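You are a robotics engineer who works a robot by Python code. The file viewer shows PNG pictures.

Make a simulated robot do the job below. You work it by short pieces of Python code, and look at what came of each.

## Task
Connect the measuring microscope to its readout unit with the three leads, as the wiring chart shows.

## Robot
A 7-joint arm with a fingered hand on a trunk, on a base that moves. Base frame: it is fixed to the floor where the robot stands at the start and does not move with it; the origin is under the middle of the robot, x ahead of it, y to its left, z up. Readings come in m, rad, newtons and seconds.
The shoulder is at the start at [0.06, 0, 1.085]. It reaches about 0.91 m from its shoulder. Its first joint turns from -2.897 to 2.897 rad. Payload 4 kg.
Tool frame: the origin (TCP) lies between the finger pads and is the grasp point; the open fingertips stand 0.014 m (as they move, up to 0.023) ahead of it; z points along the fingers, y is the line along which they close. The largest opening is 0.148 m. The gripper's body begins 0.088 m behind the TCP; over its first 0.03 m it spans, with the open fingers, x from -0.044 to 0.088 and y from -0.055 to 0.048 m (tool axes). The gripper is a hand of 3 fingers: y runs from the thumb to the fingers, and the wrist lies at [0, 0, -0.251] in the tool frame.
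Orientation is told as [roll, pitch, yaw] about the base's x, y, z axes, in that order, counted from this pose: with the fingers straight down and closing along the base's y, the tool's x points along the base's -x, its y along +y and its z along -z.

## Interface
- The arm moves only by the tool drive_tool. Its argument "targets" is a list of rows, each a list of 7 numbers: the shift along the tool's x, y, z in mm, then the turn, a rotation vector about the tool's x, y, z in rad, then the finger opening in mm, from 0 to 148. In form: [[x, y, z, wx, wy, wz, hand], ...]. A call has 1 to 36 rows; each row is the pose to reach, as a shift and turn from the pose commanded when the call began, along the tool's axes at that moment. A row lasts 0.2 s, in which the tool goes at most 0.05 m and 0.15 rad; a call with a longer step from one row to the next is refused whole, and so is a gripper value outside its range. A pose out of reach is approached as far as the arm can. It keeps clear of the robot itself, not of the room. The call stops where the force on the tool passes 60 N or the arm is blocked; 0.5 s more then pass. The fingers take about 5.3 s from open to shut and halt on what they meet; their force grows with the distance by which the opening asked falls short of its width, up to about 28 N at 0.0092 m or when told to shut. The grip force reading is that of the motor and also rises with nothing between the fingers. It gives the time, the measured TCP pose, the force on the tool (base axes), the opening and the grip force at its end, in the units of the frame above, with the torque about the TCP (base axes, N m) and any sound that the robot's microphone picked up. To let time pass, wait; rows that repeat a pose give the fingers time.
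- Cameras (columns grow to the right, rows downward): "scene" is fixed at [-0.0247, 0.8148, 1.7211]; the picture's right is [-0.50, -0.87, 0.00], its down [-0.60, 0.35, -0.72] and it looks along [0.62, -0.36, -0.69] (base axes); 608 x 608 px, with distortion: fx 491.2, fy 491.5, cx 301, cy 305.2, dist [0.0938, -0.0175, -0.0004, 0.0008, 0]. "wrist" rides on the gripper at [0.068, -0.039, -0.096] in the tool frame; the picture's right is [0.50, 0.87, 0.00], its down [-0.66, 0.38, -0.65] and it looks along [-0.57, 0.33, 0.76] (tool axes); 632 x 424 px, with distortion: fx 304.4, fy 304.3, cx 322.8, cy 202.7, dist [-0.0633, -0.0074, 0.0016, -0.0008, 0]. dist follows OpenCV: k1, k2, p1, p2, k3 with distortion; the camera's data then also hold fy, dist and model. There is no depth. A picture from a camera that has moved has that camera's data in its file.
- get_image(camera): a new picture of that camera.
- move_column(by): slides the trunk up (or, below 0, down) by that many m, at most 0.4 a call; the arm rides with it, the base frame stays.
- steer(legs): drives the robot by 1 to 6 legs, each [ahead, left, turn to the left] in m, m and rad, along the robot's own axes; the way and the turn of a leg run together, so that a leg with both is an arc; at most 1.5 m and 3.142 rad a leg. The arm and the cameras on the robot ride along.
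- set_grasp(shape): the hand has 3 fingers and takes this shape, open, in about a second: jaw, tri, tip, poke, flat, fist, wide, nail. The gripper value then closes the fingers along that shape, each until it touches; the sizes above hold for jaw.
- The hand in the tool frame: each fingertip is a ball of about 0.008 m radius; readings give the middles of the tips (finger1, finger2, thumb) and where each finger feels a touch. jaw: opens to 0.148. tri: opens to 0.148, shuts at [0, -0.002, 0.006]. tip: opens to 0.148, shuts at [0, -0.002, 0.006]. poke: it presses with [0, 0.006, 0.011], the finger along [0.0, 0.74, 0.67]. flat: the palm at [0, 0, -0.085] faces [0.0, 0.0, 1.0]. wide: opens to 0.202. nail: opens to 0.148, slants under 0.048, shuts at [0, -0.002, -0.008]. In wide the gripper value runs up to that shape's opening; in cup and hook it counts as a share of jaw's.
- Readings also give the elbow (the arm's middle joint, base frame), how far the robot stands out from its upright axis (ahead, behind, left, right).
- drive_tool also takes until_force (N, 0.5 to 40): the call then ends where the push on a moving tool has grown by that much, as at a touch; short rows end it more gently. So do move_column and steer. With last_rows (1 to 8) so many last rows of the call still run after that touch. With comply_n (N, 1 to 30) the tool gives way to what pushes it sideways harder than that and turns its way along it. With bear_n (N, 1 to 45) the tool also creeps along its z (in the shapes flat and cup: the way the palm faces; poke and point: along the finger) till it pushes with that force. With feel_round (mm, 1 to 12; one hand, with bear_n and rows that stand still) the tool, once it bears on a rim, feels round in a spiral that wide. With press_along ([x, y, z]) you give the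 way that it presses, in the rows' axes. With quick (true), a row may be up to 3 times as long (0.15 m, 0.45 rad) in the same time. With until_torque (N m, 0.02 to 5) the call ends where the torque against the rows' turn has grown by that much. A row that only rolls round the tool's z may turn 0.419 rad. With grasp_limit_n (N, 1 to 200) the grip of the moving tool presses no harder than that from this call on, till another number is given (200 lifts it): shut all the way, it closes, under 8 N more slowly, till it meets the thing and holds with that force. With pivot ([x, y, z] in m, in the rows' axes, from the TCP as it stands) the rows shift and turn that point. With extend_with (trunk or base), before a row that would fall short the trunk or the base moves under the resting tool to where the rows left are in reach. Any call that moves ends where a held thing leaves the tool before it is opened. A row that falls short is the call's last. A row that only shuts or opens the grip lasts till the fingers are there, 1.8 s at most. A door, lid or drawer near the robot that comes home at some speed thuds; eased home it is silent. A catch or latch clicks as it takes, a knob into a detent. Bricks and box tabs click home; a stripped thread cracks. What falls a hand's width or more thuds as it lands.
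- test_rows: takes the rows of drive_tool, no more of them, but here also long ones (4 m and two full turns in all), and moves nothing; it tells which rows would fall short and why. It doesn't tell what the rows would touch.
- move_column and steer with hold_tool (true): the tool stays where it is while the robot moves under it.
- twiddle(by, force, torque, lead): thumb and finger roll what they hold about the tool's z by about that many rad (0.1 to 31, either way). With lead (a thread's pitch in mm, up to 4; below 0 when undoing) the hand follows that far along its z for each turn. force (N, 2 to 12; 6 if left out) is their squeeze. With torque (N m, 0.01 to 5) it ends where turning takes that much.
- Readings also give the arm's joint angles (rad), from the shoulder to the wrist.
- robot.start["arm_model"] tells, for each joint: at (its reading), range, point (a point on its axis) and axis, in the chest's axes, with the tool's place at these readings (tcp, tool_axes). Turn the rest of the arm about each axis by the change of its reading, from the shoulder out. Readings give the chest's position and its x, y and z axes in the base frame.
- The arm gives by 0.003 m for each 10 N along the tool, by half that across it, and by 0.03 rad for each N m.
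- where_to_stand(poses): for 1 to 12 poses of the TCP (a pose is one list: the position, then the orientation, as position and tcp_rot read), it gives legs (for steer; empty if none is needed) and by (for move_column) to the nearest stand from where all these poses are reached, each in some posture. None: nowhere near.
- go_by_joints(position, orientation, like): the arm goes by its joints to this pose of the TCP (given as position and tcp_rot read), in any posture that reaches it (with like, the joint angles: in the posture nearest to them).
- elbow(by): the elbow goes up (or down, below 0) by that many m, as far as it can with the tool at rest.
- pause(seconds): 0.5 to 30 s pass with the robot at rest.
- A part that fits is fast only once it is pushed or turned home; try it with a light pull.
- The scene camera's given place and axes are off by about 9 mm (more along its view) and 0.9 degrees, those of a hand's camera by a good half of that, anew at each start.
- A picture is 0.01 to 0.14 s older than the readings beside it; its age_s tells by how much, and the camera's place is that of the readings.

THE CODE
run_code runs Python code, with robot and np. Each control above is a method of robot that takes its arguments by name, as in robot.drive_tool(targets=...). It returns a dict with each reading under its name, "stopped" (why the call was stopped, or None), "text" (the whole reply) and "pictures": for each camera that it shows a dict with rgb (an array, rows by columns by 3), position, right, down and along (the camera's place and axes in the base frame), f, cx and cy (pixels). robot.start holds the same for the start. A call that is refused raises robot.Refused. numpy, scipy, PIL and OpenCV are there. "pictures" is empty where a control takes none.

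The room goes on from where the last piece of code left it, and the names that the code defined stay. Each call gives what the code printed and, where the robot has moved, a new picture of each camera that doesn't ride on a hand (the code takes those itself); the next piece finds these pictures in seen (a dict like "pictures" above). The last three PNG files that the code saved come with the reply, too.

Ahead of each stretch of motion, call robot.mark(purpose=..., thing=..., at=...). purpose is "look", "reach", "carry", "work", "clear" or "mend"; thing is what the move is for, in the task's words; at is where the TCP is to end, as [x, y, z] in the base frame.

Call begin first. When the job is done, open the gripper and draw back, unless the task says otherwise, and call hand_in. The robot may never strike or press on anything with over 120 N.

Request:
begin()

```text
The code runs in /workdir/runs/start0.
t: 0.0
position: [0.3404, 0.1995, 1.3013]
tcp_rot: [-0.001, 0.0, 0.001]
ft_force: [0.4, -0.7, -0.3]
torque: [-0.02, 0.01, -0.01]
grip_width: 0.148
grip_force: 0.1
shape: jaw
fingertips: [[0.0707, 0.0411, 0.0069], [-0.0709, 0.0413, 0.0058], [0.0008, -0.0821, 0.0067]]
joint angles: [-0.759, 0.035, -0.147, 1.229, 0.005, 1.878, -0.956]
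elbow: [0.0989, 0.0299, 1.4203]
trunk travel left (down, up): [-0.52, 0.07]
robot x, y, heading: [-0.0013, -0.0006, -0.0]
stands out: [0.424, 0.285, 0.339, 0.261]
chest position: [-0.0004, 0.0011, 1.0853]
chest axes: [[1.0, 0.0, 0.0], [0.0, 1.0, -0.0001], [0.0, 0.0001, 1.0]]
at 0 s; pictures: scene
```

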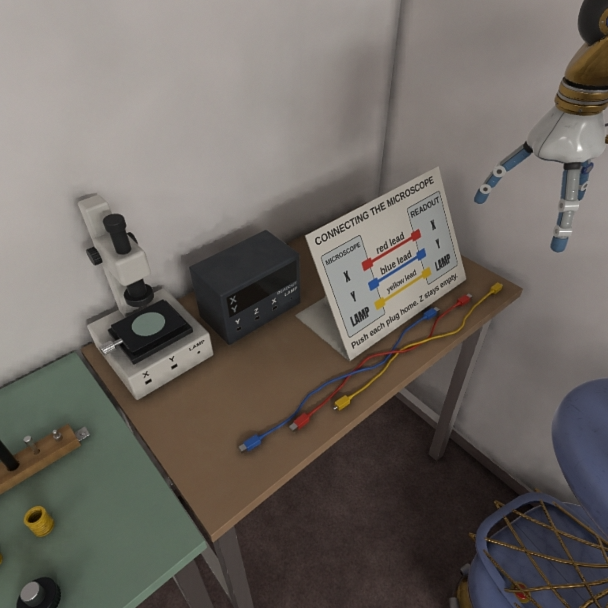

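```python
import numpy as np, cv2
from PIL import Image
print({k:v for k,v in robot.start.items() if k not in('pictures',)})
r=robot.get_image(camera='scene')
p=r['pictures']['scene']
print({k:v for k,v in p.items() if k!='rgb'})
S0=p
im=Image.fromarray(p['rgb'])
im.crop((60,160,330,430)).resize((1080,1080),Image.LANCZOS).save('a.png')
im.crop((220,150,530,480)).resize((1085,1155),Image.LANCZOS).save('b.png')
r=robot.get_image(camera='wrist')
p=r['pictures']['wrist']
print({k:v for k,v in p.items() if k!='rgb'})
Image.fromarray(p['rgb']).save('c.png')
```

```text
{'stopped': None, 'text': 't: 0.0\nposition: [0.3404, 0.1995, 1.3013]\ntcp_rot: [-0.001, 0.0, 0.001]\nft_force: [0.4, -0.7, -0.3]\ntorque: [-0.02, 0.01, -0.01]\ngrip_width: 0.148\ngrip_force: 0.1\nshape: jaw\nfingertips: [[0.0707, 0.0411, 0.0069], [-0.0709, 0.0413, 0.0058], [0.0008, -0.0821, 0.0067]]\njoint angles: [-0.759, 0.035, -0.147, 1.229, 0.005, 1.878, -0.956]\nelbow: [0.0989, 0.0299, 1.4203]\ntrunk travel left (down, up): [-0.52, 0.07]\nrobot x, y, heading: [-0.0013, -0.0006, -0.0]\nstands out: [0.424, 0.285, 0.339, 0.261]\nchest position: [-0.0004, 0.0011, 1.0853]\nchest axes: [[1.0, 0.0, 0.0], [0.0, 1.0, -0.0001], [0.0, 0.0001, 1.0]]', 't': 0.0, 'position': [0.3404, 0.1995, 1.3013], 'tcp_rot': [-0.001, 0.0, 0.001], 'ft_force': [0.4, -0.7, -0.3], 'torque': [-0.02, 0.01, -0.01], 'grip_width': 0.148, 'grip_force': 0.1, 'shape': 'jaw', 'fingertips': [[0.0707, 0.0411, 0.0069], [-0.0709, 0.0413, 0.0058], [0.0008, -0.0821, 0.0067]], 'joint angles': [-0.759, 0.035, -0.147, 1.229, 0.005, 1.878, -0.956], 'elbow': [0.0989, 0.0299, 1.4203], 'trunk travel left (down, up)': [-0.52, 0.07], 'robot x, y, heading': [-0.0013, -0.0006, -0.0], 'stands out': [0.424, 0.285, 0.339, 0.261], 'chest position': [-0.0004, 0.0011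, 1.0853], 'chest axes': [[1.0, 0.0, 0.0], [0.0, 1.0, -0.0001], [0.0, 0.0001, 1.0]], 'arm_model': {'at': [-0.75835, 0.03526, -0.14643, 1.22871, 0.00524, 1.87797, -0.95714], 'range': [[-2.86234, 2.86234], [-1.46608, 2.05949], [-2.56563, 2.56563], [0.03491, 2.56563], [-2.86234, 2.86234], [-2.00713, 2.00713], [-3.00197, 3.00197]], 'point': [[0.06, -0.0001, -0.1617], [0.06, -0.0001, 0.0002], [0.0626, 0.0023, 0.1011], [0.0985, 0.0289, 0.3353], [0.17, 0.0795, 0.4014], [0.3413, 0.2002, 0.468], [0.3413, 0.2003, 0.398]], 'axis': [[0.0, 0.0001, -1.0], [-0.6877, 0.726, 0.0001], [0.0255, 0.0241, 0.9994], [-0.5745, 0.8185, -0.005], [0.7792, 0.5489, 0.3026], [-0.5759, 0.8176, 0.0], [0.0001, 0.0001, -1.0]], 'slides': [False, False, False, False, False, False, False], 'tcp': [0.3414, 0.2003, 0.2173], 'tool_axes': [[-1.0, 0.0, -0.0001], [0.0, 1.0, 0.0001], [0.0001, 0.0001, -1.0]]}}
{'position': array([-0.0247,  0.8148,  1.7211]), 'right': array([-0.5007, -0.8656,  0.    ]), 'down': array([-0.5996,  0.3468, -0.7212]), 'along': array([ 0.6243, -0.3611, -0.6927]), 'f': 491.2, 'cx': 301.0, 'cy': 305.2, 'fy': 491.5, 'dist': array([ 0.0938, -0.0175, -0.0004,  0.0008,  0.    ]), 'model': 'radial', 'age_s': 0.051}
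{'position': array([0.2735, 0.1607, 1.3983]), 'right': array([-4.993e-01,  8.664e-01,  2.000e-04]), 'down': array([0.6561, 0.3779, 0.6532]), 'along': array([ 0.5659,  0.3263, -0.7572]), 'f': 304.4, 'cx': 322.8, 'cy': 202.7, 'fy': 304.3, 'dist': array([-0.0633, -0.0074,  0.0016, -0.0008,  0.    ]), 'model': 'radial', 'age_s': 0.035}
at 0 s; pictures: a.png, b.png, c.png
```

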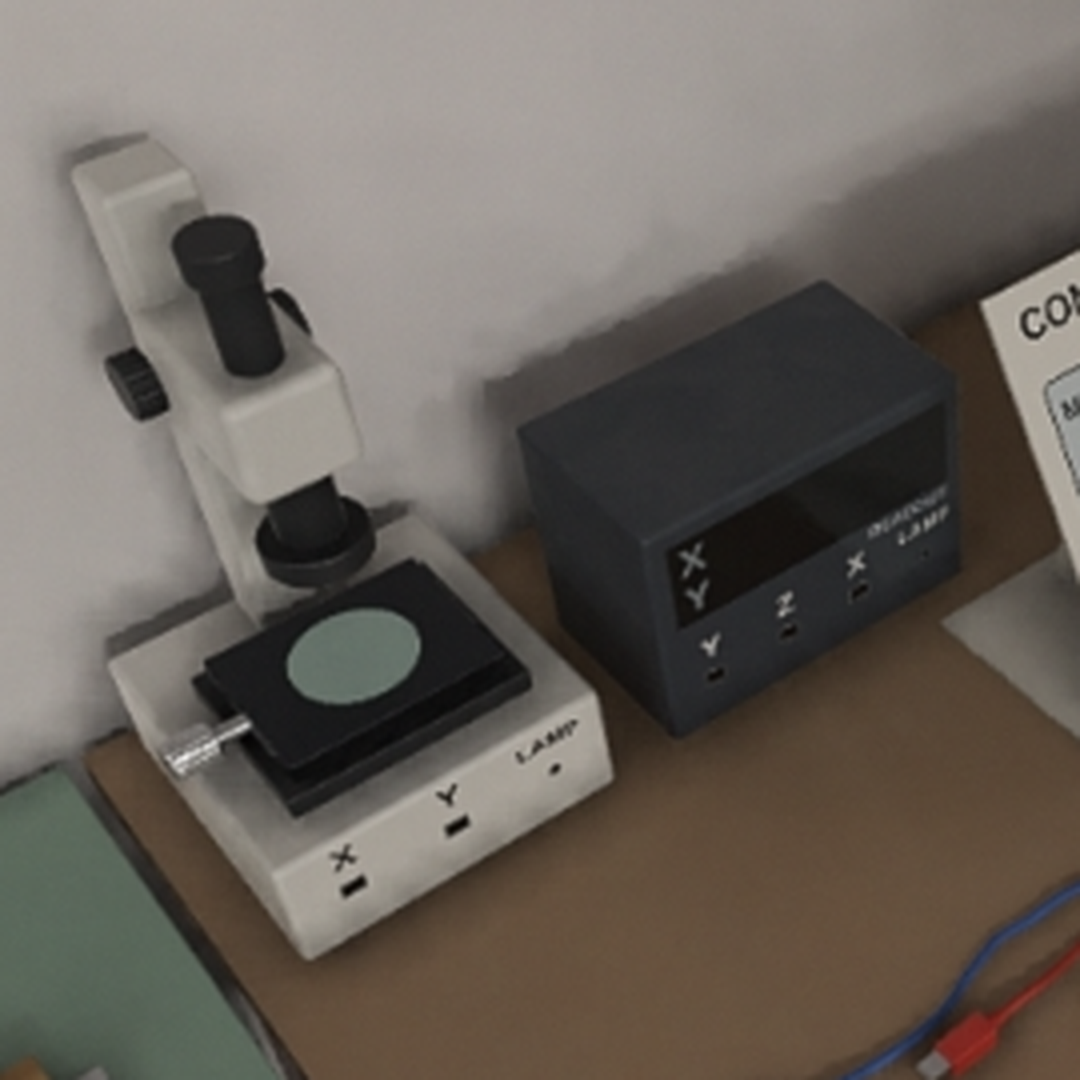

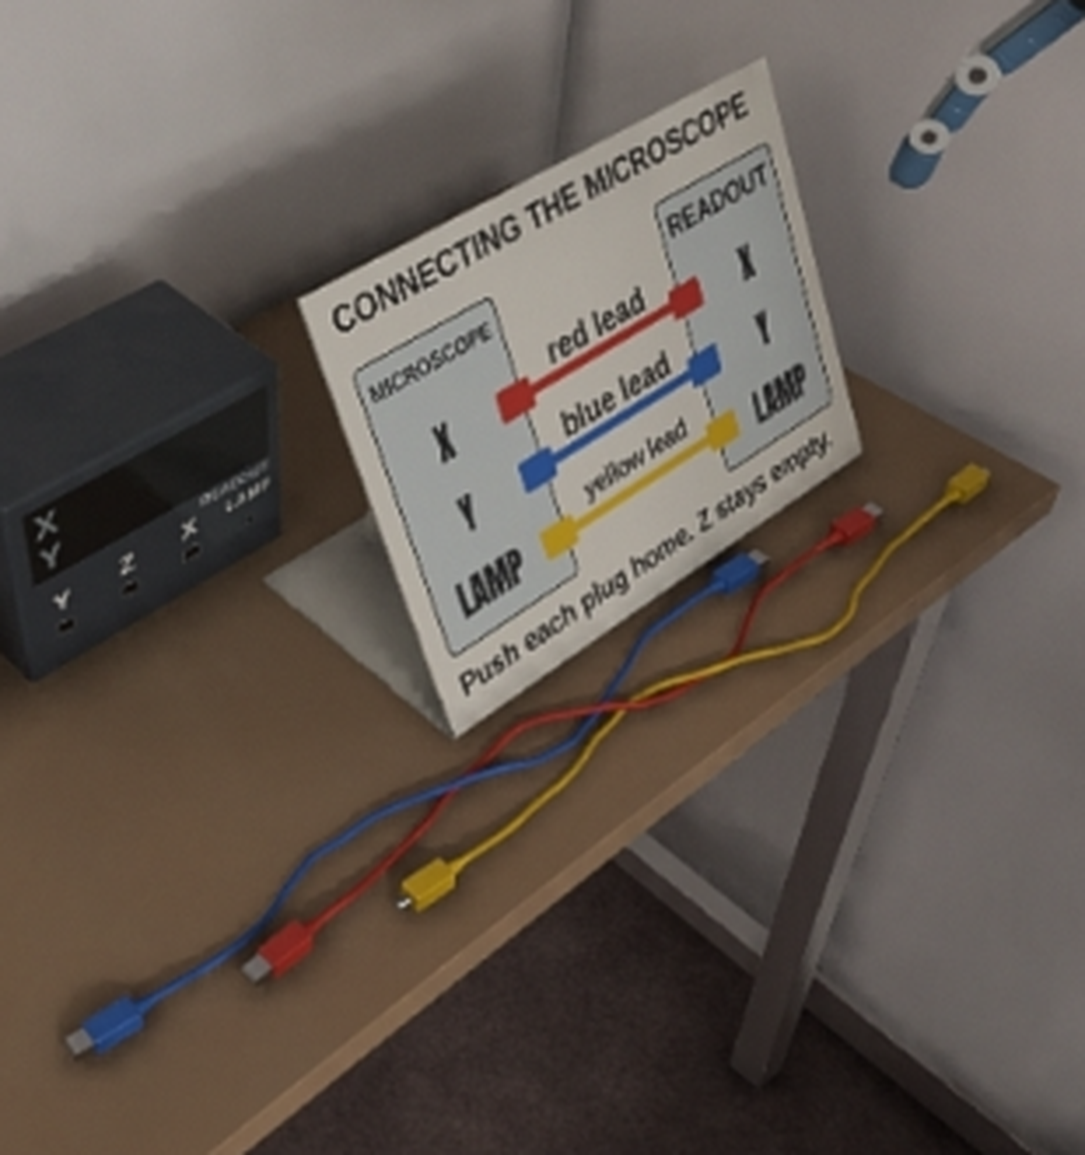

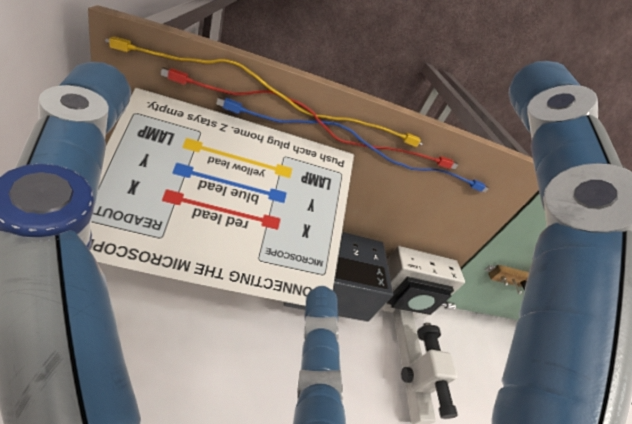

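```python
W0=p
from scipy.spatial.transform import Rotation as Rot
def ray(p,u,v):
    K=np.array([[p['f'],0,p['cx']],[0,p['fy'],p['cy']],[0,0,1]])
    x=cv2.undistortPointsIter(np.array([[[u,v]]],float),K,np.array(p['dist']),None,None,(3,50,1e-9))[0,0]
    d=x[0]*np.array(p['right'])+x[1]*np.array(p['down'])+np.array(p['along'])
    return np.array(p['position']),d/np.linalg.norm(d)
def proj(p,X):
    X=np.atleast_2d(X)-np.array(p['position'])
    c=np.stack([X@np.array(p['right']),X@np.array(p['down']),X@np.array(p['along'])],1)
    K=np.array([[p['f'],0,p['cx']],[0,p['fy'],p['cy']],[0,0,1]])
    return cv2.projectPoints(c,np.zeros(3),np.zeros(3),K,np.array(p['dist']))[0][:,0]
def onz(p,u,v,z):
    o,d=ray(p,u,v); return o+d*(z-o[2])/d[2]
def tri(obs):
    A=np.zeros((3,3));b=np.zeros(3);R=[]
    for p,u,v in obs:
        o,d=ray(p,u,v);M=np.eye(3)-np.outer(d,d);A+=M;b+=M@o;R.append((o,M))
    X=np.linalg.solve(A,b)
    return X,[round(float(np.linalg.norm(M@(X-o))),4) for o,M in R]
def crop(p,box,s,name,grid=10):
    im=Image.fromarray(p['rgb']).crop(box).resize(((box[2]-box[0])*s,(box[3]-box[1])*s),Image.BICUBIC)
    a=np.array(im)
    if grid:
        for u in range((box[0]//grid+1)*grid,box[2],grid):
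            x=int((u-box[0]+.5)*s); cv2.line(a,(x,0),(x,8),(0,255,0),1); cv2.putText(a,str(u),(x-12,20),0,.38,(0,255,0),1)
        for v in range((box[1]//grid+1)*grid,box[3],grid):
            y=int((v-box[1]+.5)*s); cv2.line(a,(0,y),(8,y),(0,255,0),1); cv2.putText(a,str(v),(10,y+4),0,.38,(0,255,0),1)
    Image.fromarray(a).save(name)
np.set_printoptions(precision=4,suppress=True,linewidth=150)
crop(W0,(80,0,300,140),5,'a.png',20)
crop(W0,(320,110,540,330),5,'b.png',20)
```

```text
at 0 s; pictures: a.png, b.png
```

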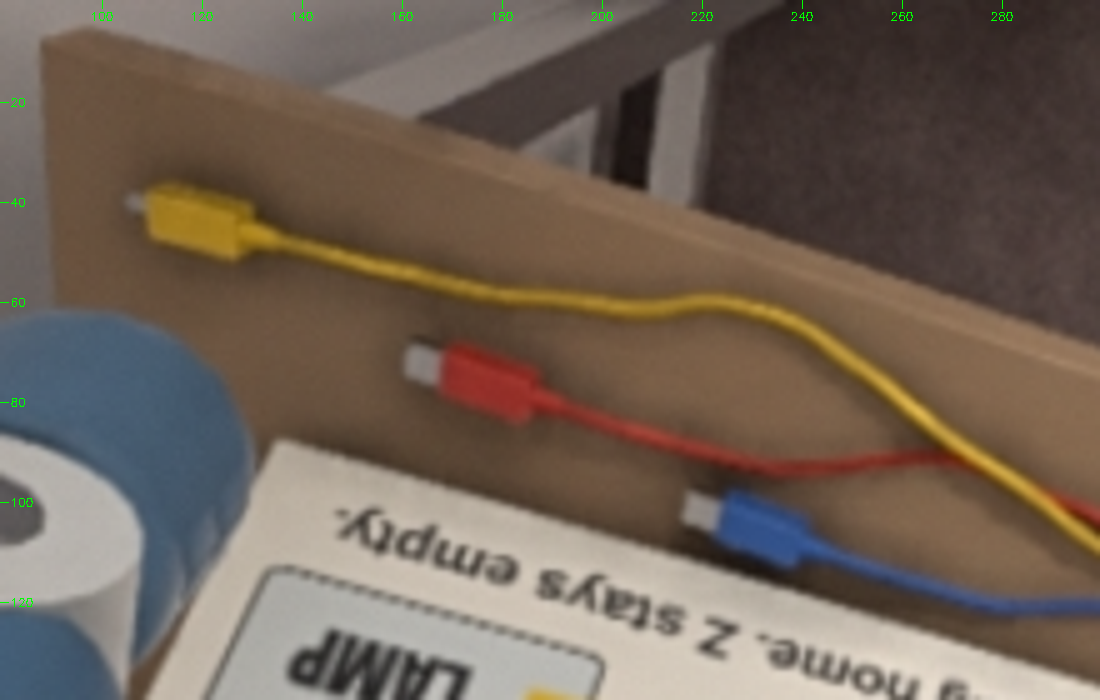

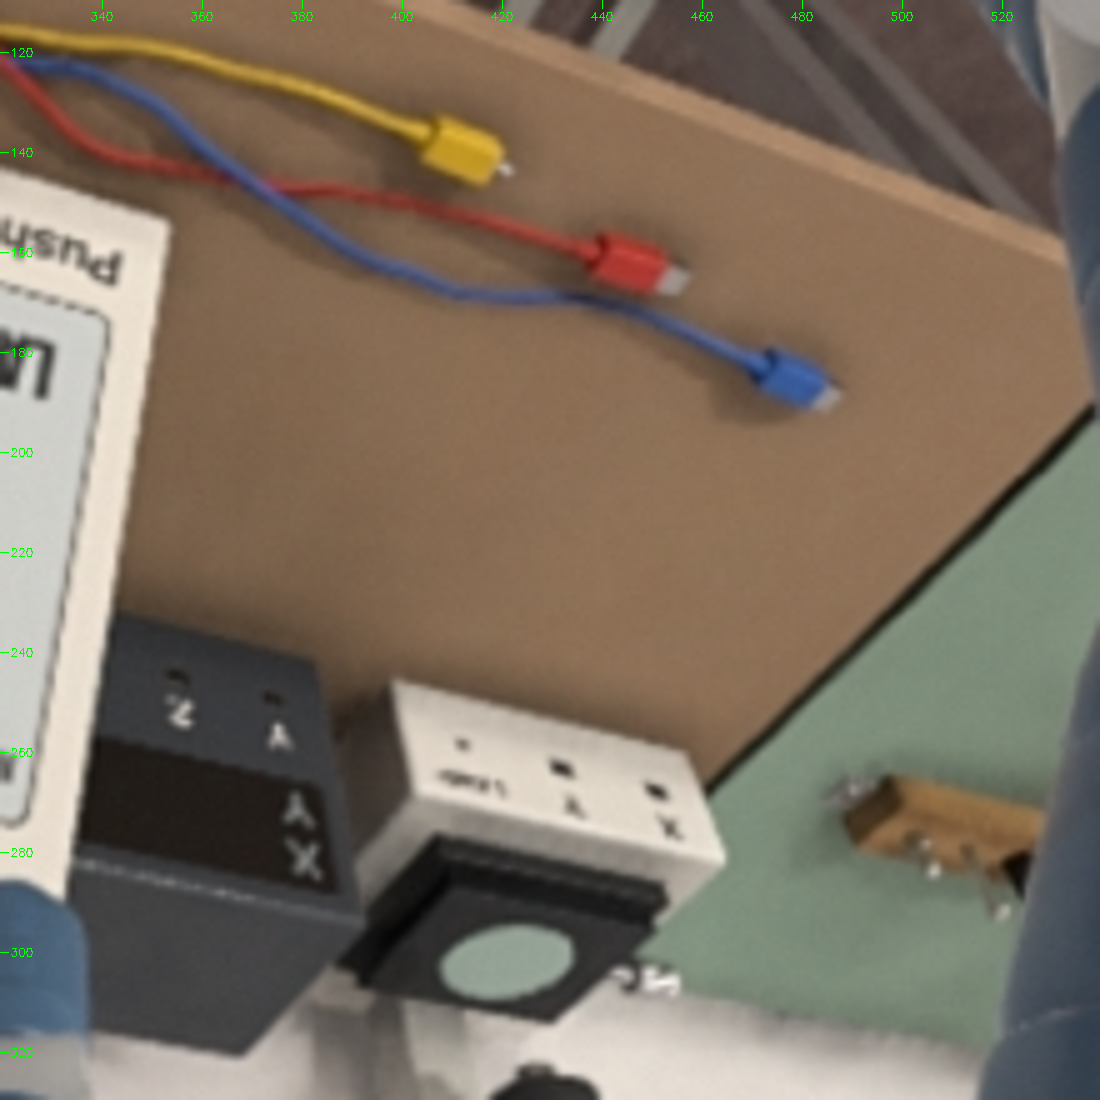

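```python
pts={'mX':((147.75,381),(450.9,267.7)),'mY':((173.5,366),(431.9,263.1)),'mL':((198.25,351.5),(411.9,258.3)),
'rY':((238,328.25),(373.9,248.9)),'rZ':((256.5,317),(354.9,244.9)),
'bL':((251.5,442.4),(477.5,185.5)),'rL':((301.2,420.4),(445.5,162.3)),'yL':((342.4,402.1),(411.9,139.5)),
'bR':((429.5,313.2),(231.9,105.1)),'rR':((463.2,298.9),(177.5,76.1)),'yR':((496,287.5),(119.1,43.9)),
'chartBL':((220+456/3.5-.5,150+736/3.5-.5),(320+172/5-.5,110+222/5-.5)),
'chartBR':((220+862/3.5-.5,150+452/3.5-.5),(80+277/5-.5,438/5-.5)),
'tablecorner':((220+1058/3.5-.5,150+487/3.5-.5),(80+42/5-.5,38/5-.5)),
'microBL':((60+308/4-.5,160+961/4-.5),(320+685/5-.5,110+753/5-.5)),
'microBR':((60+613/4-.5,160+778/4-.5),(320+392/5-.5,110+680/5-.5)),
'readBL':((60+678/4-.5,160+738/4-.5),(320+315/5-.5,110+660/5-.5)),
}
for k,(a,b) in pts.items():
    print(k,*tri([(S0,*a),(W0,*b)]))
crop(S0,(330,320,440,390),10,'a.png')
crop(W0,(250,70,400,170),7,'b.png')
```

```text
mX [0.6642 0.7739 0.9143] [0.0015, 0.0015]
mY [0.6755 0.7164 0.9136] [0.0018, 0.0018]
mL [0.6864 0.6576 0.9138] [0.0021, 0.0021]
rY [0.7078 0.5545 0.9112] [0.0027, 0.0027]
rZ [0.7161 0.5037 0.9142] [0.0028, 0.0028]
bL [0.449  0.6477 0.8856] [0.0019, 0.0019]
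rL [0.4416 0.5428 0.8869] [0.0026, 0.0026]
yL [0.4365 0.4493 0.8874] [0.0027, 0.0027]
bR [0.5421 0.1306 0.8898] [0.0042, 0.0042]
rR [0.5336 0.0353 0.8985] [0.0045, 0.0045]
yR [ 0.524  -0.0597  0.9013] [0.0035, 0.0035]
chartBL [0.5211 0.373  0.8848] [0.0036, 0.0036]
chartBR [ 0.5903 -0.0279  0.893 ] [0.0046, 0.0046]
tablecorner [ 0.4932 -0.116   0.8961] [0.0038, 0.0038]
microBL [0.6593 0.8058 0.8797] [0.0012, 0.0012]
microBR [0.6934 0.6259 0.8796] [0.0022, 0.0022]
readBL [0.7022 0.5825 0.8791] [0.0028, 0.0028]
at 0 s; pictures: a.png, b.png
```

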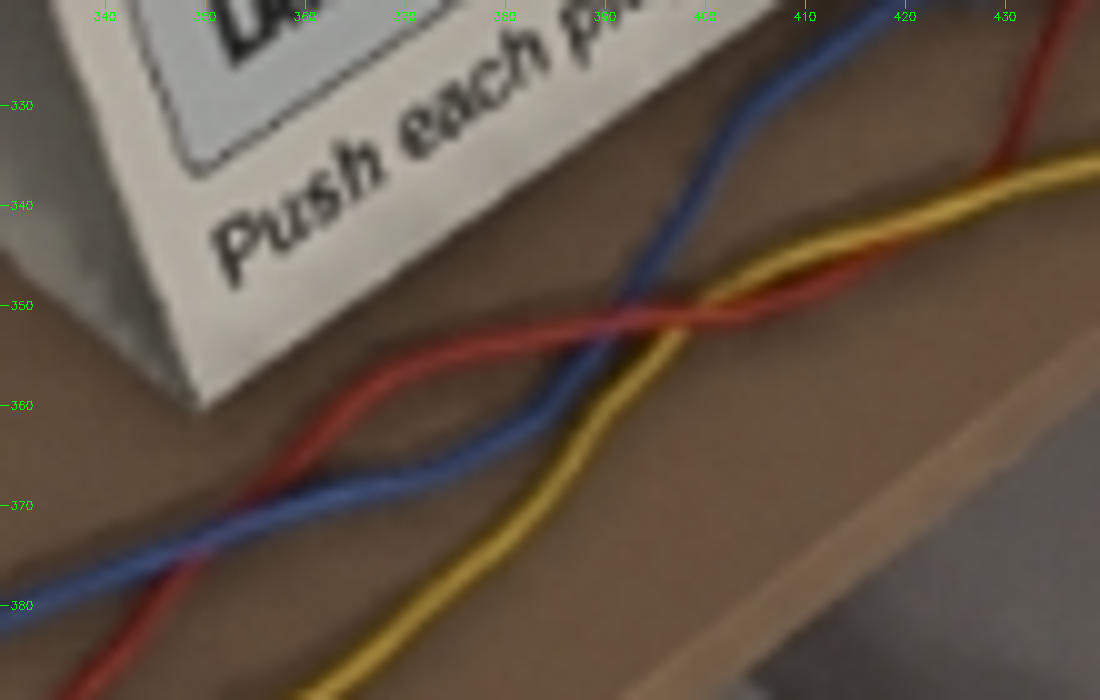

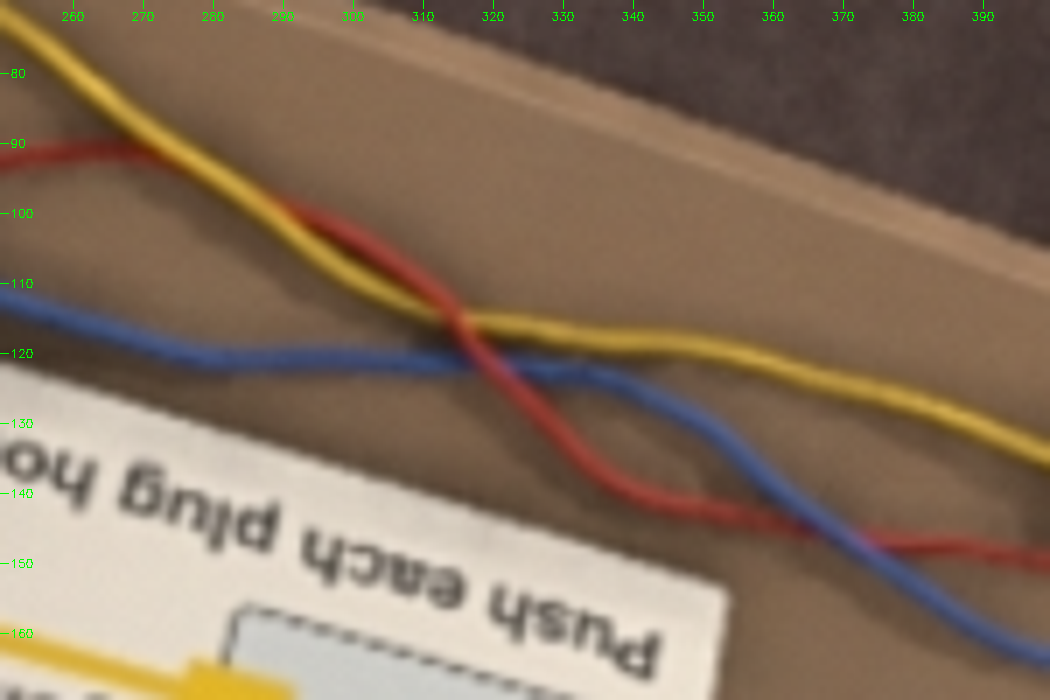

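```python
th=np.radians(10.4)
A=np.array([np.cos(th),np.sin(th),0]);B=np.array([-np.sin(th),np.cos(th),0]);Z=np.array([0,0,1.])
def T(X): return np.array([np.dot(X,A),np.dot(X,B),X[2]])
def Wd(a,b,z): return a*A+b*B+z*Z
zt=0.88
def sa(x,y): return (60+x/4-.5,160+y/4-.5)
def sb(x,y): return (220+x/3.5-.5,150+y/3.5-.5)
for k,uv in dict(microBL=sa(308,961),microBR=sa(613,778),readBL=sa(678,738),readBR=sa(961,570),readBackL=sa(560,625),footRear=sa(942,622),chartBL=sb(456,736),chartBR=sb(862,452),tabR=sb(1058,487),tabL=(212,532),tabBackL=sa(85,748),greenC=(205,541),green2=(130,600)).items():
    print(k,T(onz(S0,*uv,zt)))
def ona(p,u,v,a):
    o,d=ray(p,u,v); return o+d*(a-o@A)/(d@A)
for k,uv in dict(mX=sa(353,886),mY=sa(456,826),mL=sa(555,768),rY=sa(714,675),rZ=sa(788,630),rX=sa(860,591),rL=sa(925,553),rTopL=sa(648,545),rTopR=sa(955,378),mTopL=sa(275,872),mTopR=sa(597,692)).items():
    print(k,T(ona(S0,*uv,0.795)))
X,e=tri([(S0,*sb(299,298)),(W0,333,300)]);print('chartTL approx',T(X),e)
def onb(p,u,v,b):
    o,d=ray(p,u,v); return o+d*(b-o@B)/(d@B)
print(T(onb(S0,*sb(299,298),0.272)))
def topview(p,name,z=zt,box=(0.3,1.05,-0.25,0.95),res=1000):
    aa=np.arange(box[1],box[0],-1/res);bb=np.arange(box[3],box[2],-1/res)
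    Aa,Bb=np.meshgrid(aa,bb,indexing='ij')
    P=Aa[...,None]*A+Bb[...,None]*B+z*Z
    uv=proj(p,P.reshape(-1,3)).reshape(len(aa),len(bb),2).astype(np.float32)
    im=cv2.remap(p['rgb'],uv[...,0],uv[...,1],cv2.INTER_CUBIC)
    st=0.1 if res<1500 else (0.05 if res<3500 else 0.01)
    for a in np.arange(np.ceil(box[0]/st)*st,box[1],st):
        y=int(round((box[1]-a)*res));cv2.line(im,(0,y),(10,y),(0,255,0));cv2.putText(im,'%.2f'%a,(12,y+4),0,.4,(0,255,0))
    for b in np.arange(np.ceil(box[2]/st)*st,box[3],st):
        x=int(round((box[3]-b)*res));cv2.line(im,(x,0),(x,10),(0,255,0));cv2.putText(im,'%.2f'%b,(x-14,22),0,.4,(0,255,0))
    if name: Image.fromarray(im).save(name)
    return im
topview(S0,'a.png')
crop(S0,(450,0,608,270),4,'b.png',20)
```

```text
microBL [0.7952 0.6734 0.88  ]
microBR [0.7974 0.4898 0.88  ]
readBL [0.7986 0.4455 0.88  ]
readBR [0.8    0.2327 0.88  ]
readBackL [0.92   0.4477 0.88  ]
footRear [0.7726 0.271  0.88  ]
chartBL [0.5867 0.2687 0.88  ]
chartBR [ 0.588  -0.1511  0.88  ]
tabR [ 0.4749 -0.2233  0.88  ]
tabL [0.4743 0.6991 0.88  ]
tabBackL [1.0075 0.6994 0.88  ]
greenC [0.4699 0.7151 0.88  ]
green2 [0.4729 0.842  0.88  ]
mX [0.795  0.6409 0.9141]
mY [0.795  0.5825 0.9148]
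mL [0.795  0.5228 0.9156]
rY [0.795  0.4192 0.9169]
rZ [0.795  0.3673 0.9189]
rX [0.795  0.3148 0.9171]
rL [0.795  0.2652 0.9176]
rTopL [0.795  0.4478 1.0336]
rTopR [0.795  0.241  1.0375]
mTopL [0.795  0.6728 0.9527]
mTopR [0.795  0.4908 0.9529]
chartTL approx [0.7286 0.2754 1.129 ] [0.0114, 0.0114]
[0.7369 0.272  1.1366]
at 0 s; pictures: a.png, b.png
```

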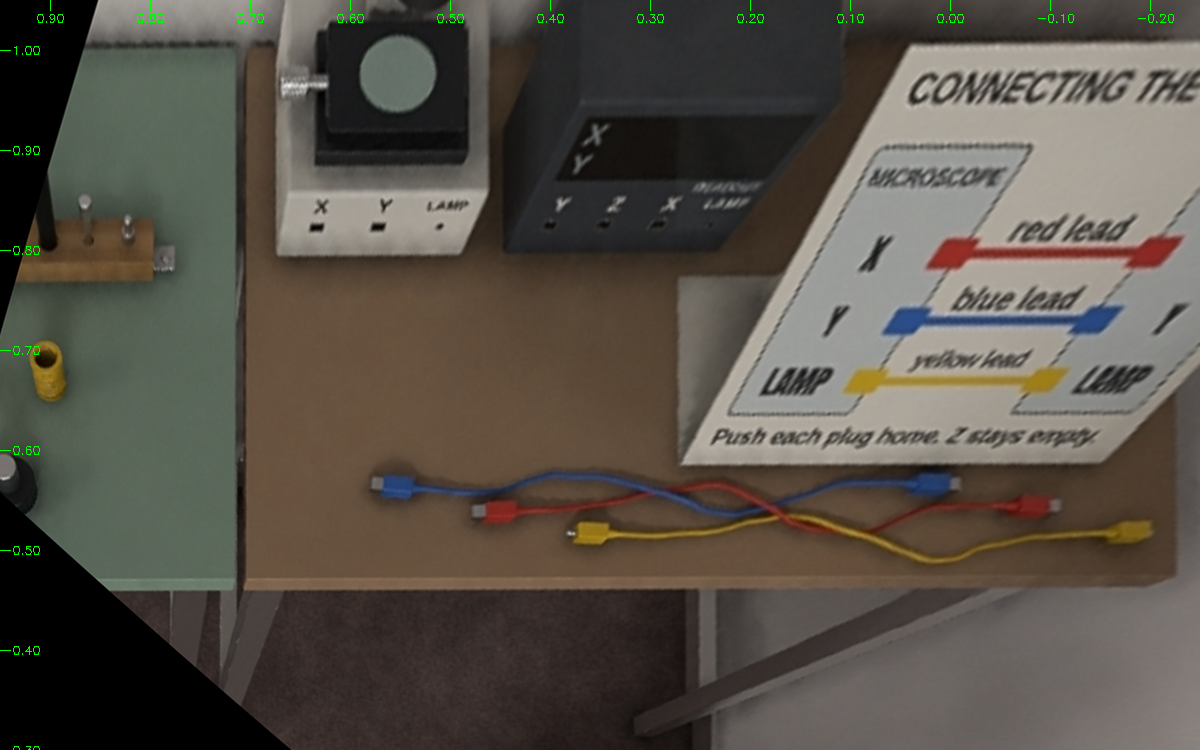

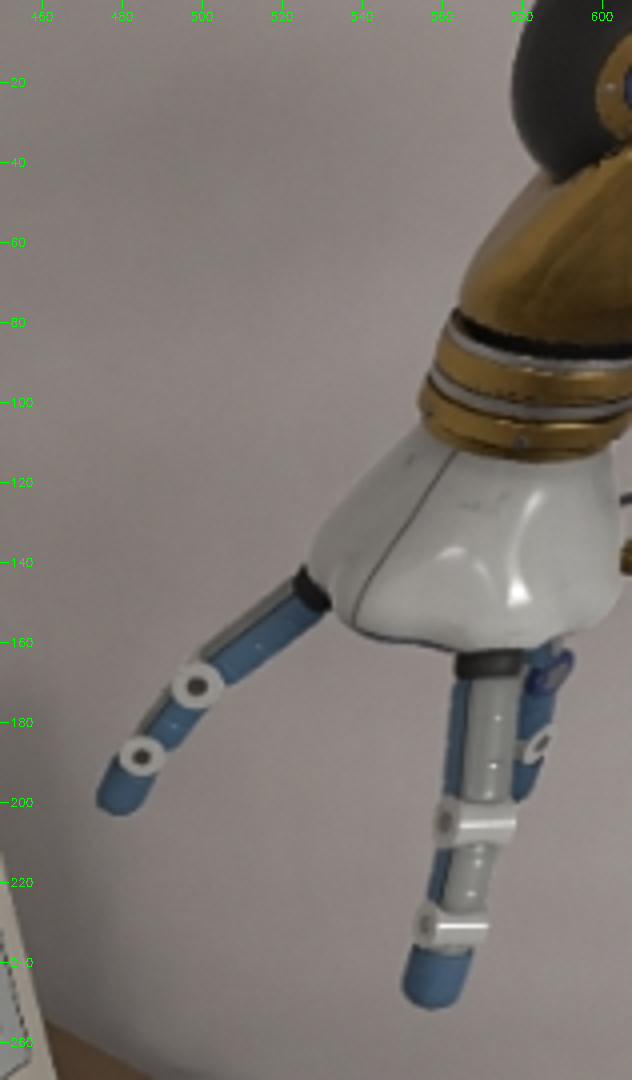

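```python
from scipy.optimize import least_squares
am=robot.start['arm_model']
q0=np.array(am['at']);Pj=np.array(am['point']);Aj=np.array(am['axis']);rng=np.array(am['range'])
R0=np.diag([-1.,1,-1])
def fk(q):
    R=np.eye(3);t=np.zeros(3);js=[]
    for i in range(7):
        js.append(R@Pj[i]+t)
        Ri=Rot.from_rotvec(Aj[i]/np.linalg.norm(Aj[i])*(q[i]-q0[i])).as_matrix()
        t=t+R@(Pj[i]-Ri@Pj[i]);R=R@Ri
    return R@np.array(am['tcp'])+t,R@np.array(am['tool_axes']).T,np.array(js)
def ik(p,R,chest,qs):
    def f(q):
        pp,RR,js=fk(q)
        return np.r_[(pp+chest-p)*10,Rot.from_matrix(RR@R.T).as_rotvec()*3,0.02*q[2],0.002*(q-qs)]
    s=least_squares(f,np.clip(qs,rng[:,0]+1e-3,rng[:,1]-1e-3),bounds=(rng[:,0],rng[:,1]))
    return s.x,np.linalg.norm(s.fun[:6])
def rpy2R(r): return Rot.from_euler('xyz',r).as_matrix()@R0
def R2rpy(R): return Rot.from_matrix(R@R0.T).as_euler('xyz')
e1=np.array([np.cos(np.pi/6),.5,0]);e2=np.array([-.5,np.cos(np.pi/6),0]);e3=np.array([0,0,1.])
def gR(head,al,roll=0):
    # head: plug heading in table frame (deg); al: lean back; roll: lean to the plug's left
    h=np.radians(head)+th;al=np.radians(al)
    u=np.array([np.cos(h),np.sin(h),0]);w=Rot.from_rotvec(-u*np.radians(roll)).apply(Z);v=np.cross(w,u)
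    return np.stack([np.cos(al)*u+np.sin(al)*w,-v,np.sin(al)*u-np.cos(al)*w],1)@np.stack([e1,e2,e3],0)
poses=[('mid',Wd(.5,.2,1.1),gR(20,20)),('yR',Wd(.515,-.175,.89),gR(-90,45)),('rL',Wd(.776,.262,.917),gR(0,45,35)),('rR',Wd(.542,-.08,.89),gR(-90,45)),('rX',Wd(.776,.311,.917),gR(-8,45)),('rY',Wd(.776,.416,.917),gR(0,45)),
('bL',Wd(.56,.55,.89),gR(90,45)),('mY',Wd(.772,.582,.917),gR(0,45)),('rLf',Wd(.54,.45,.89),gR(90,45)),('mX',Wd(.772,.64,.917),gR(0,45)),('yL',Wd(.515,.36,.89),gR(90,45)),('mL',Wd(.772,.523,.917),gR(0,45))]
for ch in [Wd(.10,.30,1.085),Wd(.10,.30,.90)]:
    q=q0.copy();print(ch)
    for n,p_,R_ in poses:
        q,e=ik(p_,R_,ch,q);print(n,q.round(2),round(e,3),T(fk(q)[2][3]+ch).round(2))
# finger knuckles
def sc(x,y): return (450+x/4-.5,y/4-.5)
tcp=np.array(robot.start['position'])
for n,uv in dict(base=sc(312,590),k1=sc(197,686),k2=sc(142,757),tip=sc(120,793)).items():
    o,d=ray(S0,*uv);rad=R0@np.array([-.866,.5,0]);nn=np.cross(rad,Z)
    X=o+d*((tcp-o)@nn)/(d@nn);print(n,(X-tcp)@rad,-(X-tcp)[2])
```

```text
[0.0442 0.3131 1.085 ]
mid [ 0.23 -0.19 -0.01  2.14  0.29  0.95  0.13] 0.0 [0.13 0.3  1.42]
yR [ 0.49  0.71 -0.    1.84  1.61 -0.58  0.15] 0.0 [0.35 0.13 1.32]
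rL [-0.35  0.7   0.    1.89  1.15 -0.61 -0.36] 0.0 [0.4  0.33 1.32]
rR [ 0.28  0.66 -0.    1.96  1.7  -0.69  0.27] 0.0 [0.37 0.18 1.33]
rX [-0.27  0.63  0.02  1.9   0.87 -0.24  0.36] 0.0 [0.38 0.31 1.34]
rY [-0.46  0.65 -0.    1.84  1.04 -0.23  0.22] 0.0 [0.38 0.35 1.33]
bL [-0.38  0.63  0.01  2.03  1.28  0.8  -1.41] 0.0 [0.38 0.33 1.34]
mY [-0.78  0.8  -0.    1.54  1.82 -0.42 -0.35] 0.0 [0.38 0.44 1.29]
rLf [-0.14  0.58  0.    2.14  1.15  0.89 -1.53] 0.0 [0.37 0.28 1.35]
mX [-0.86  0.89  0.    1.36  2.   -0.51 -0.49] 0.0 [0.38 0.47 1.27]
yL [ 0.11  0.56 -0.    2.17  0.97  0.96 -1.62] 0.0 [0.36 0.23 1.35]
mL [-0.67  0.73  0.    1.68  1.59 -0.34 -0.18] 0.0 [0.38 0.41 1.31]
[0.0442 0.3131 0.9   ]
mid [ 0.23 -0.18 -0.01  1.56  0.24  1.51  0.29] 0.0 [0.14 0.3  1.24]
yR [ 0.49  0.38 -0.01  1.72 -0.95  0.74  2.58] 0.0 [0.28 0.19 1.2 ]
rL [-0.34  0.36  0.01  1.77 -1.28  0.57  1.93] 0.0 [0.31 0.31 1.2 ]
rR [ 0.28  0.31 -0.01  1.83 -0.98  0.87  2.76] 0.0 [0.28 0.23 1.21]
rX [-0.27  0.32  0.02  1.73 -0.51  0.37  1.7 ] 0.0 [0.3  0.3  1.21]
rY [-0.46  0.35  0.    1.67 -0.53  0.4   1.74] 0.0 [0.3  0.33 1.2 ]
bL [-0.38  0.26  0.01  1.9   0.94  1.03 -0.85] 0.0 [0.28 0.31 1.22]
mY [-0.77  0.55  0.01  1.36  2.44 -0.67 -1.06] 0.0 [0.33 0.4  1.17]
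rLf [-0.14  0.18 -0.01  2.01  0.87  1.18 -1.01] 0.0 [0.26 0.29 1.22]
mX [-0.85  0.67  0.01  1.16  2.45 -0.78 -1.04] 0.0 [0.34 0.44 1.14]
yL [ 1.18  1.25  1.88  2.04  2.59 -1.16 -3.  ] 0.0 [ 0.26 -0.01  1.02]
mL [-0.66  0.46  0.02  1.51  2.44 -0.56 -1.12] 0.0 [0.32 0.37 1.19]
base 0.04651722548184493 -0.09764587216563214
k1 0.0724333173563185 -0.05558895397072727
k2 0.08341909022533031 -0.023761898637572054
tip 0.0872692860516361 -0.007235767976656815
at 0 s; pictures: none, as the robot has not moved
```

```python
LOG=[]
def rd(r,more=False):
    global cur
    cur=r
    print('t',r.get('t'),'stop',r['stopped'],'T',T(np.array(r['position'])),'F(a,b,z)',T(np.array(r['ft_force'])).round(1),'tq',r.get('torque'),'w',r['grip_width'],'gf',r['grip_force'])
    if more: print(r['text'])
    else:
        for l in r['text'].split('\n'):
            if any(k in l for k in('sound','touch','fingertips','joint angles','mean')): print('  ',l)
def snap(name=None):
    r=robot.get_image(camera='wrist');p=r['pictures']['wrist'];p['rd']={k:v for k,v in cur.items() if k not in('pictures','text')};LOG.append(p)
    if name: Image.fromarray(p['rgb']).resize((1264,848),Image.BICUBIC).save(name)
    print('pic',len(LOG)-1)
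    return p
cur=robot.start;W0['rd']=robot.start;LOG.append(W0)
robot.mark(purpose='reach',thing='yellow lead, right plug',at=list(Wd(.515,-.17,.89)))
r=robot.steer(legs=[[0.04,0.315,0.0]]);rd(r,True);snap('a.png')
if not r['stopped']:
    r=robot.move_column(by=-0.17);rd(r,True);snap('b.png')
```

```text
t 2.5 stop None T [0.467  0.4342 1.302 ] F(a,b,z) [-0.2  0.9  0.6] tq [0.03, 0.03, -0.01] w 0.148 gf 0.1
t: 2.5
position: [0.3809, 0.5114, 1.302]
tcp_rot: [0.001, 0.0, 0.003]
ft_force: [-0.4, 0.8, 0.6]
torque: [0.03, 0.03, -0.01]
grip_width: 0.148
grip_force: 0.1
shape: jaw
fingertips: [[0.0707, 0.0411, 0.0069], [-0.0709, 0.0413, 0.0058], [0.0008, -0.0821, 0.0067]]
joint angles: [-0.759, 0.035, -0.147, 1.229, 0.005, 1.878, -0.956]
elbow: [0.1357, 0.3399, 1.418]
trunk travel left (down, up): [-0.52, 0.07]
robot x, y, heading: [0.0344, 0.3098, 0.007]
stands out: [0.424, 0.306, 0.338, 0.295]
chest position: [0.04, 0.31, 1.0841]
chest axes: [[1.0, 0.0031, 0.0], [-0.0031, 1.0, 0.0005], [0.0, -0.0005, 1.0]]
pic 1
t 5.1 stop None T [0.4668 0.4357 1.1329] F(a,b,z) [-0.7 -0.7  0.2] tq [0.01, -0.02, 0.01] w 0.148 gf 0.0
t: 5.1
position: [0.3805, 0.5128, 1.1329]
tcp_rot: [0.001, 0.0, 0.003]
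ft_force: [-0.6, -0.8, 0.2]
torque: [0.01, -0.02, 0.01]
grip_width: 0.148
grip_force: 0.0
shape: jaw
fingertips: [[0.0707, 0.0411, 0.0069], [-0.0709, 0.0413, 0.0058], [0.0008, -0.0821, 0.0067]]
joint angles: [-0.784, 0.035, -0.173, 1.227, 0.007, 1.88, -0.956]
elbow: [0.1365, 0.3359, 1.2512]
trunk travel left (down, up): [-0.35, 0.24]
robot x, y, heading: [0.0344, 0.3095, 0.007]
stands out: [0.424, 0.306, 0.339, 0.295]
chest position: [0.0385, 0.3101, 0.9148]
chest axes: [[1.0, 0.0031, 0.0], [-0.0031, 1.0, 0.0], [0.0, 0.0, 1.0]]
pic 2
at 5 s; pictures: scene, a.png, b.png
```

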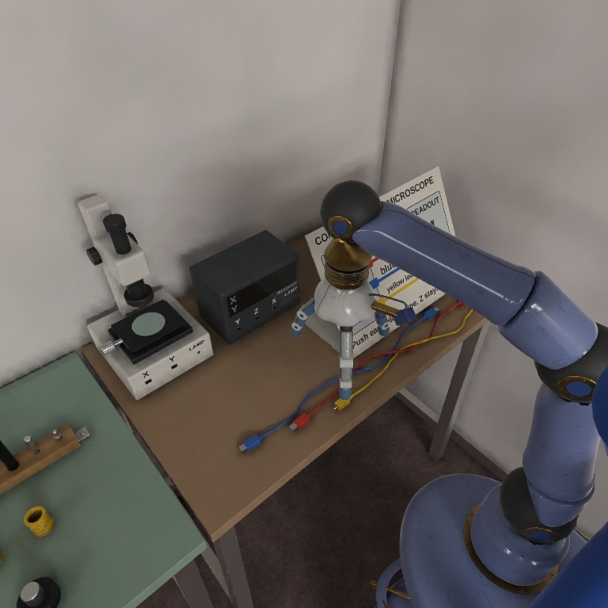

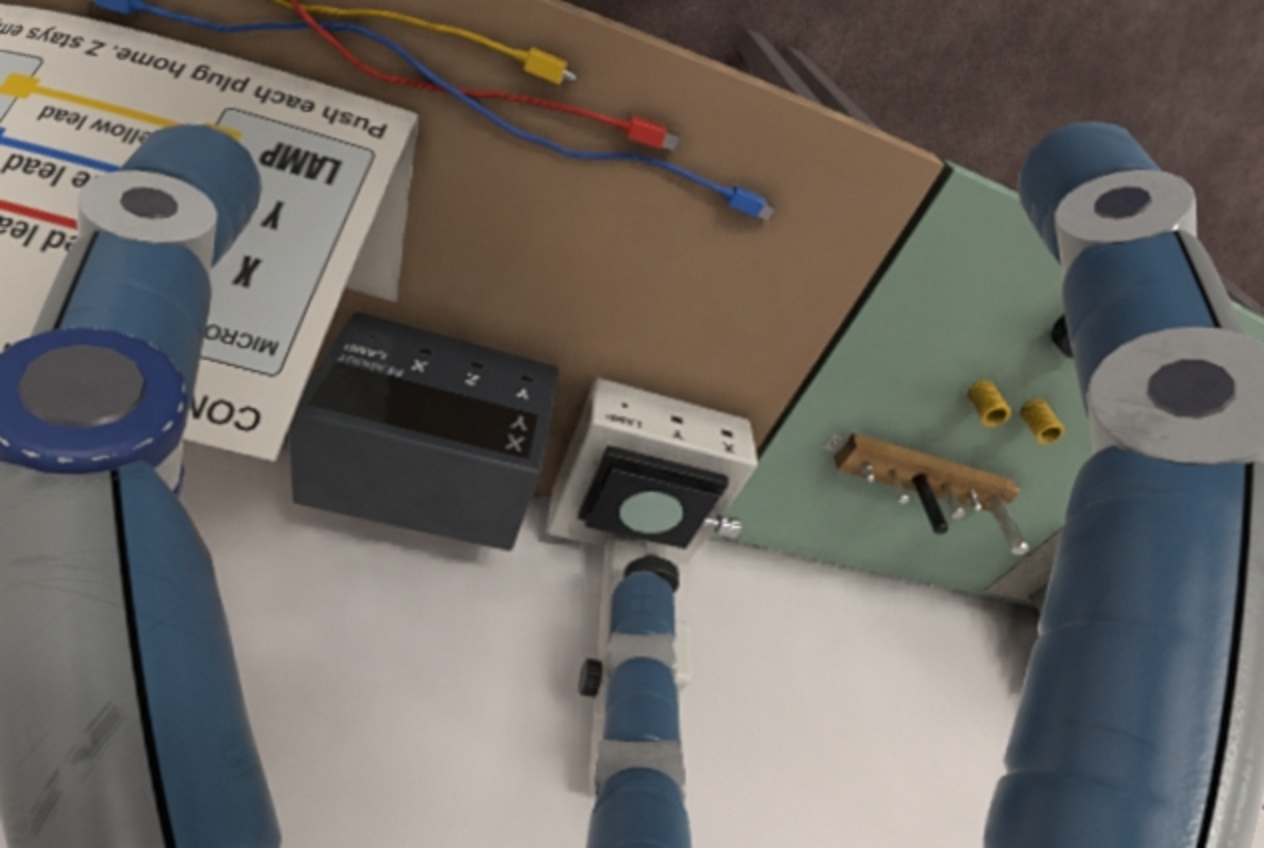

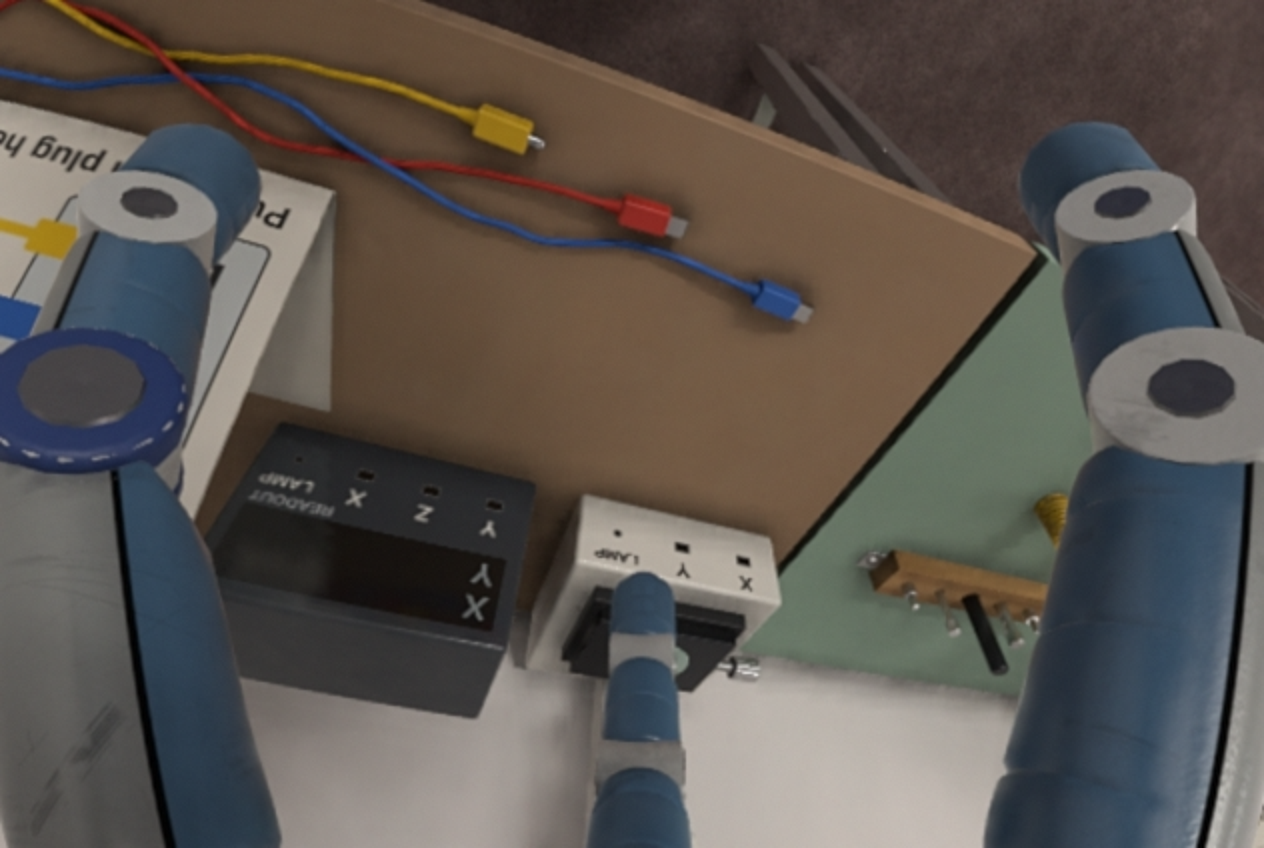

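```python
S1=seen['scene']
def gain(p,g): 
    q=dict(p);q['rgb']=np.clip(p['rgb'].astype(float)*g,0,255).astype(np.uint8);return q
crop(LOG[2],(220,35,420,175),6,'a.png',20)
crop(gain(LOG[2],2.2),(100,180,280,330),7,'b.png',20)
crop(gain(LOG[1],2.0),(130,130,390,250),5,'c.png',20)
```

```text
at 5 s; pictures: a.png, b.png, c.png
```

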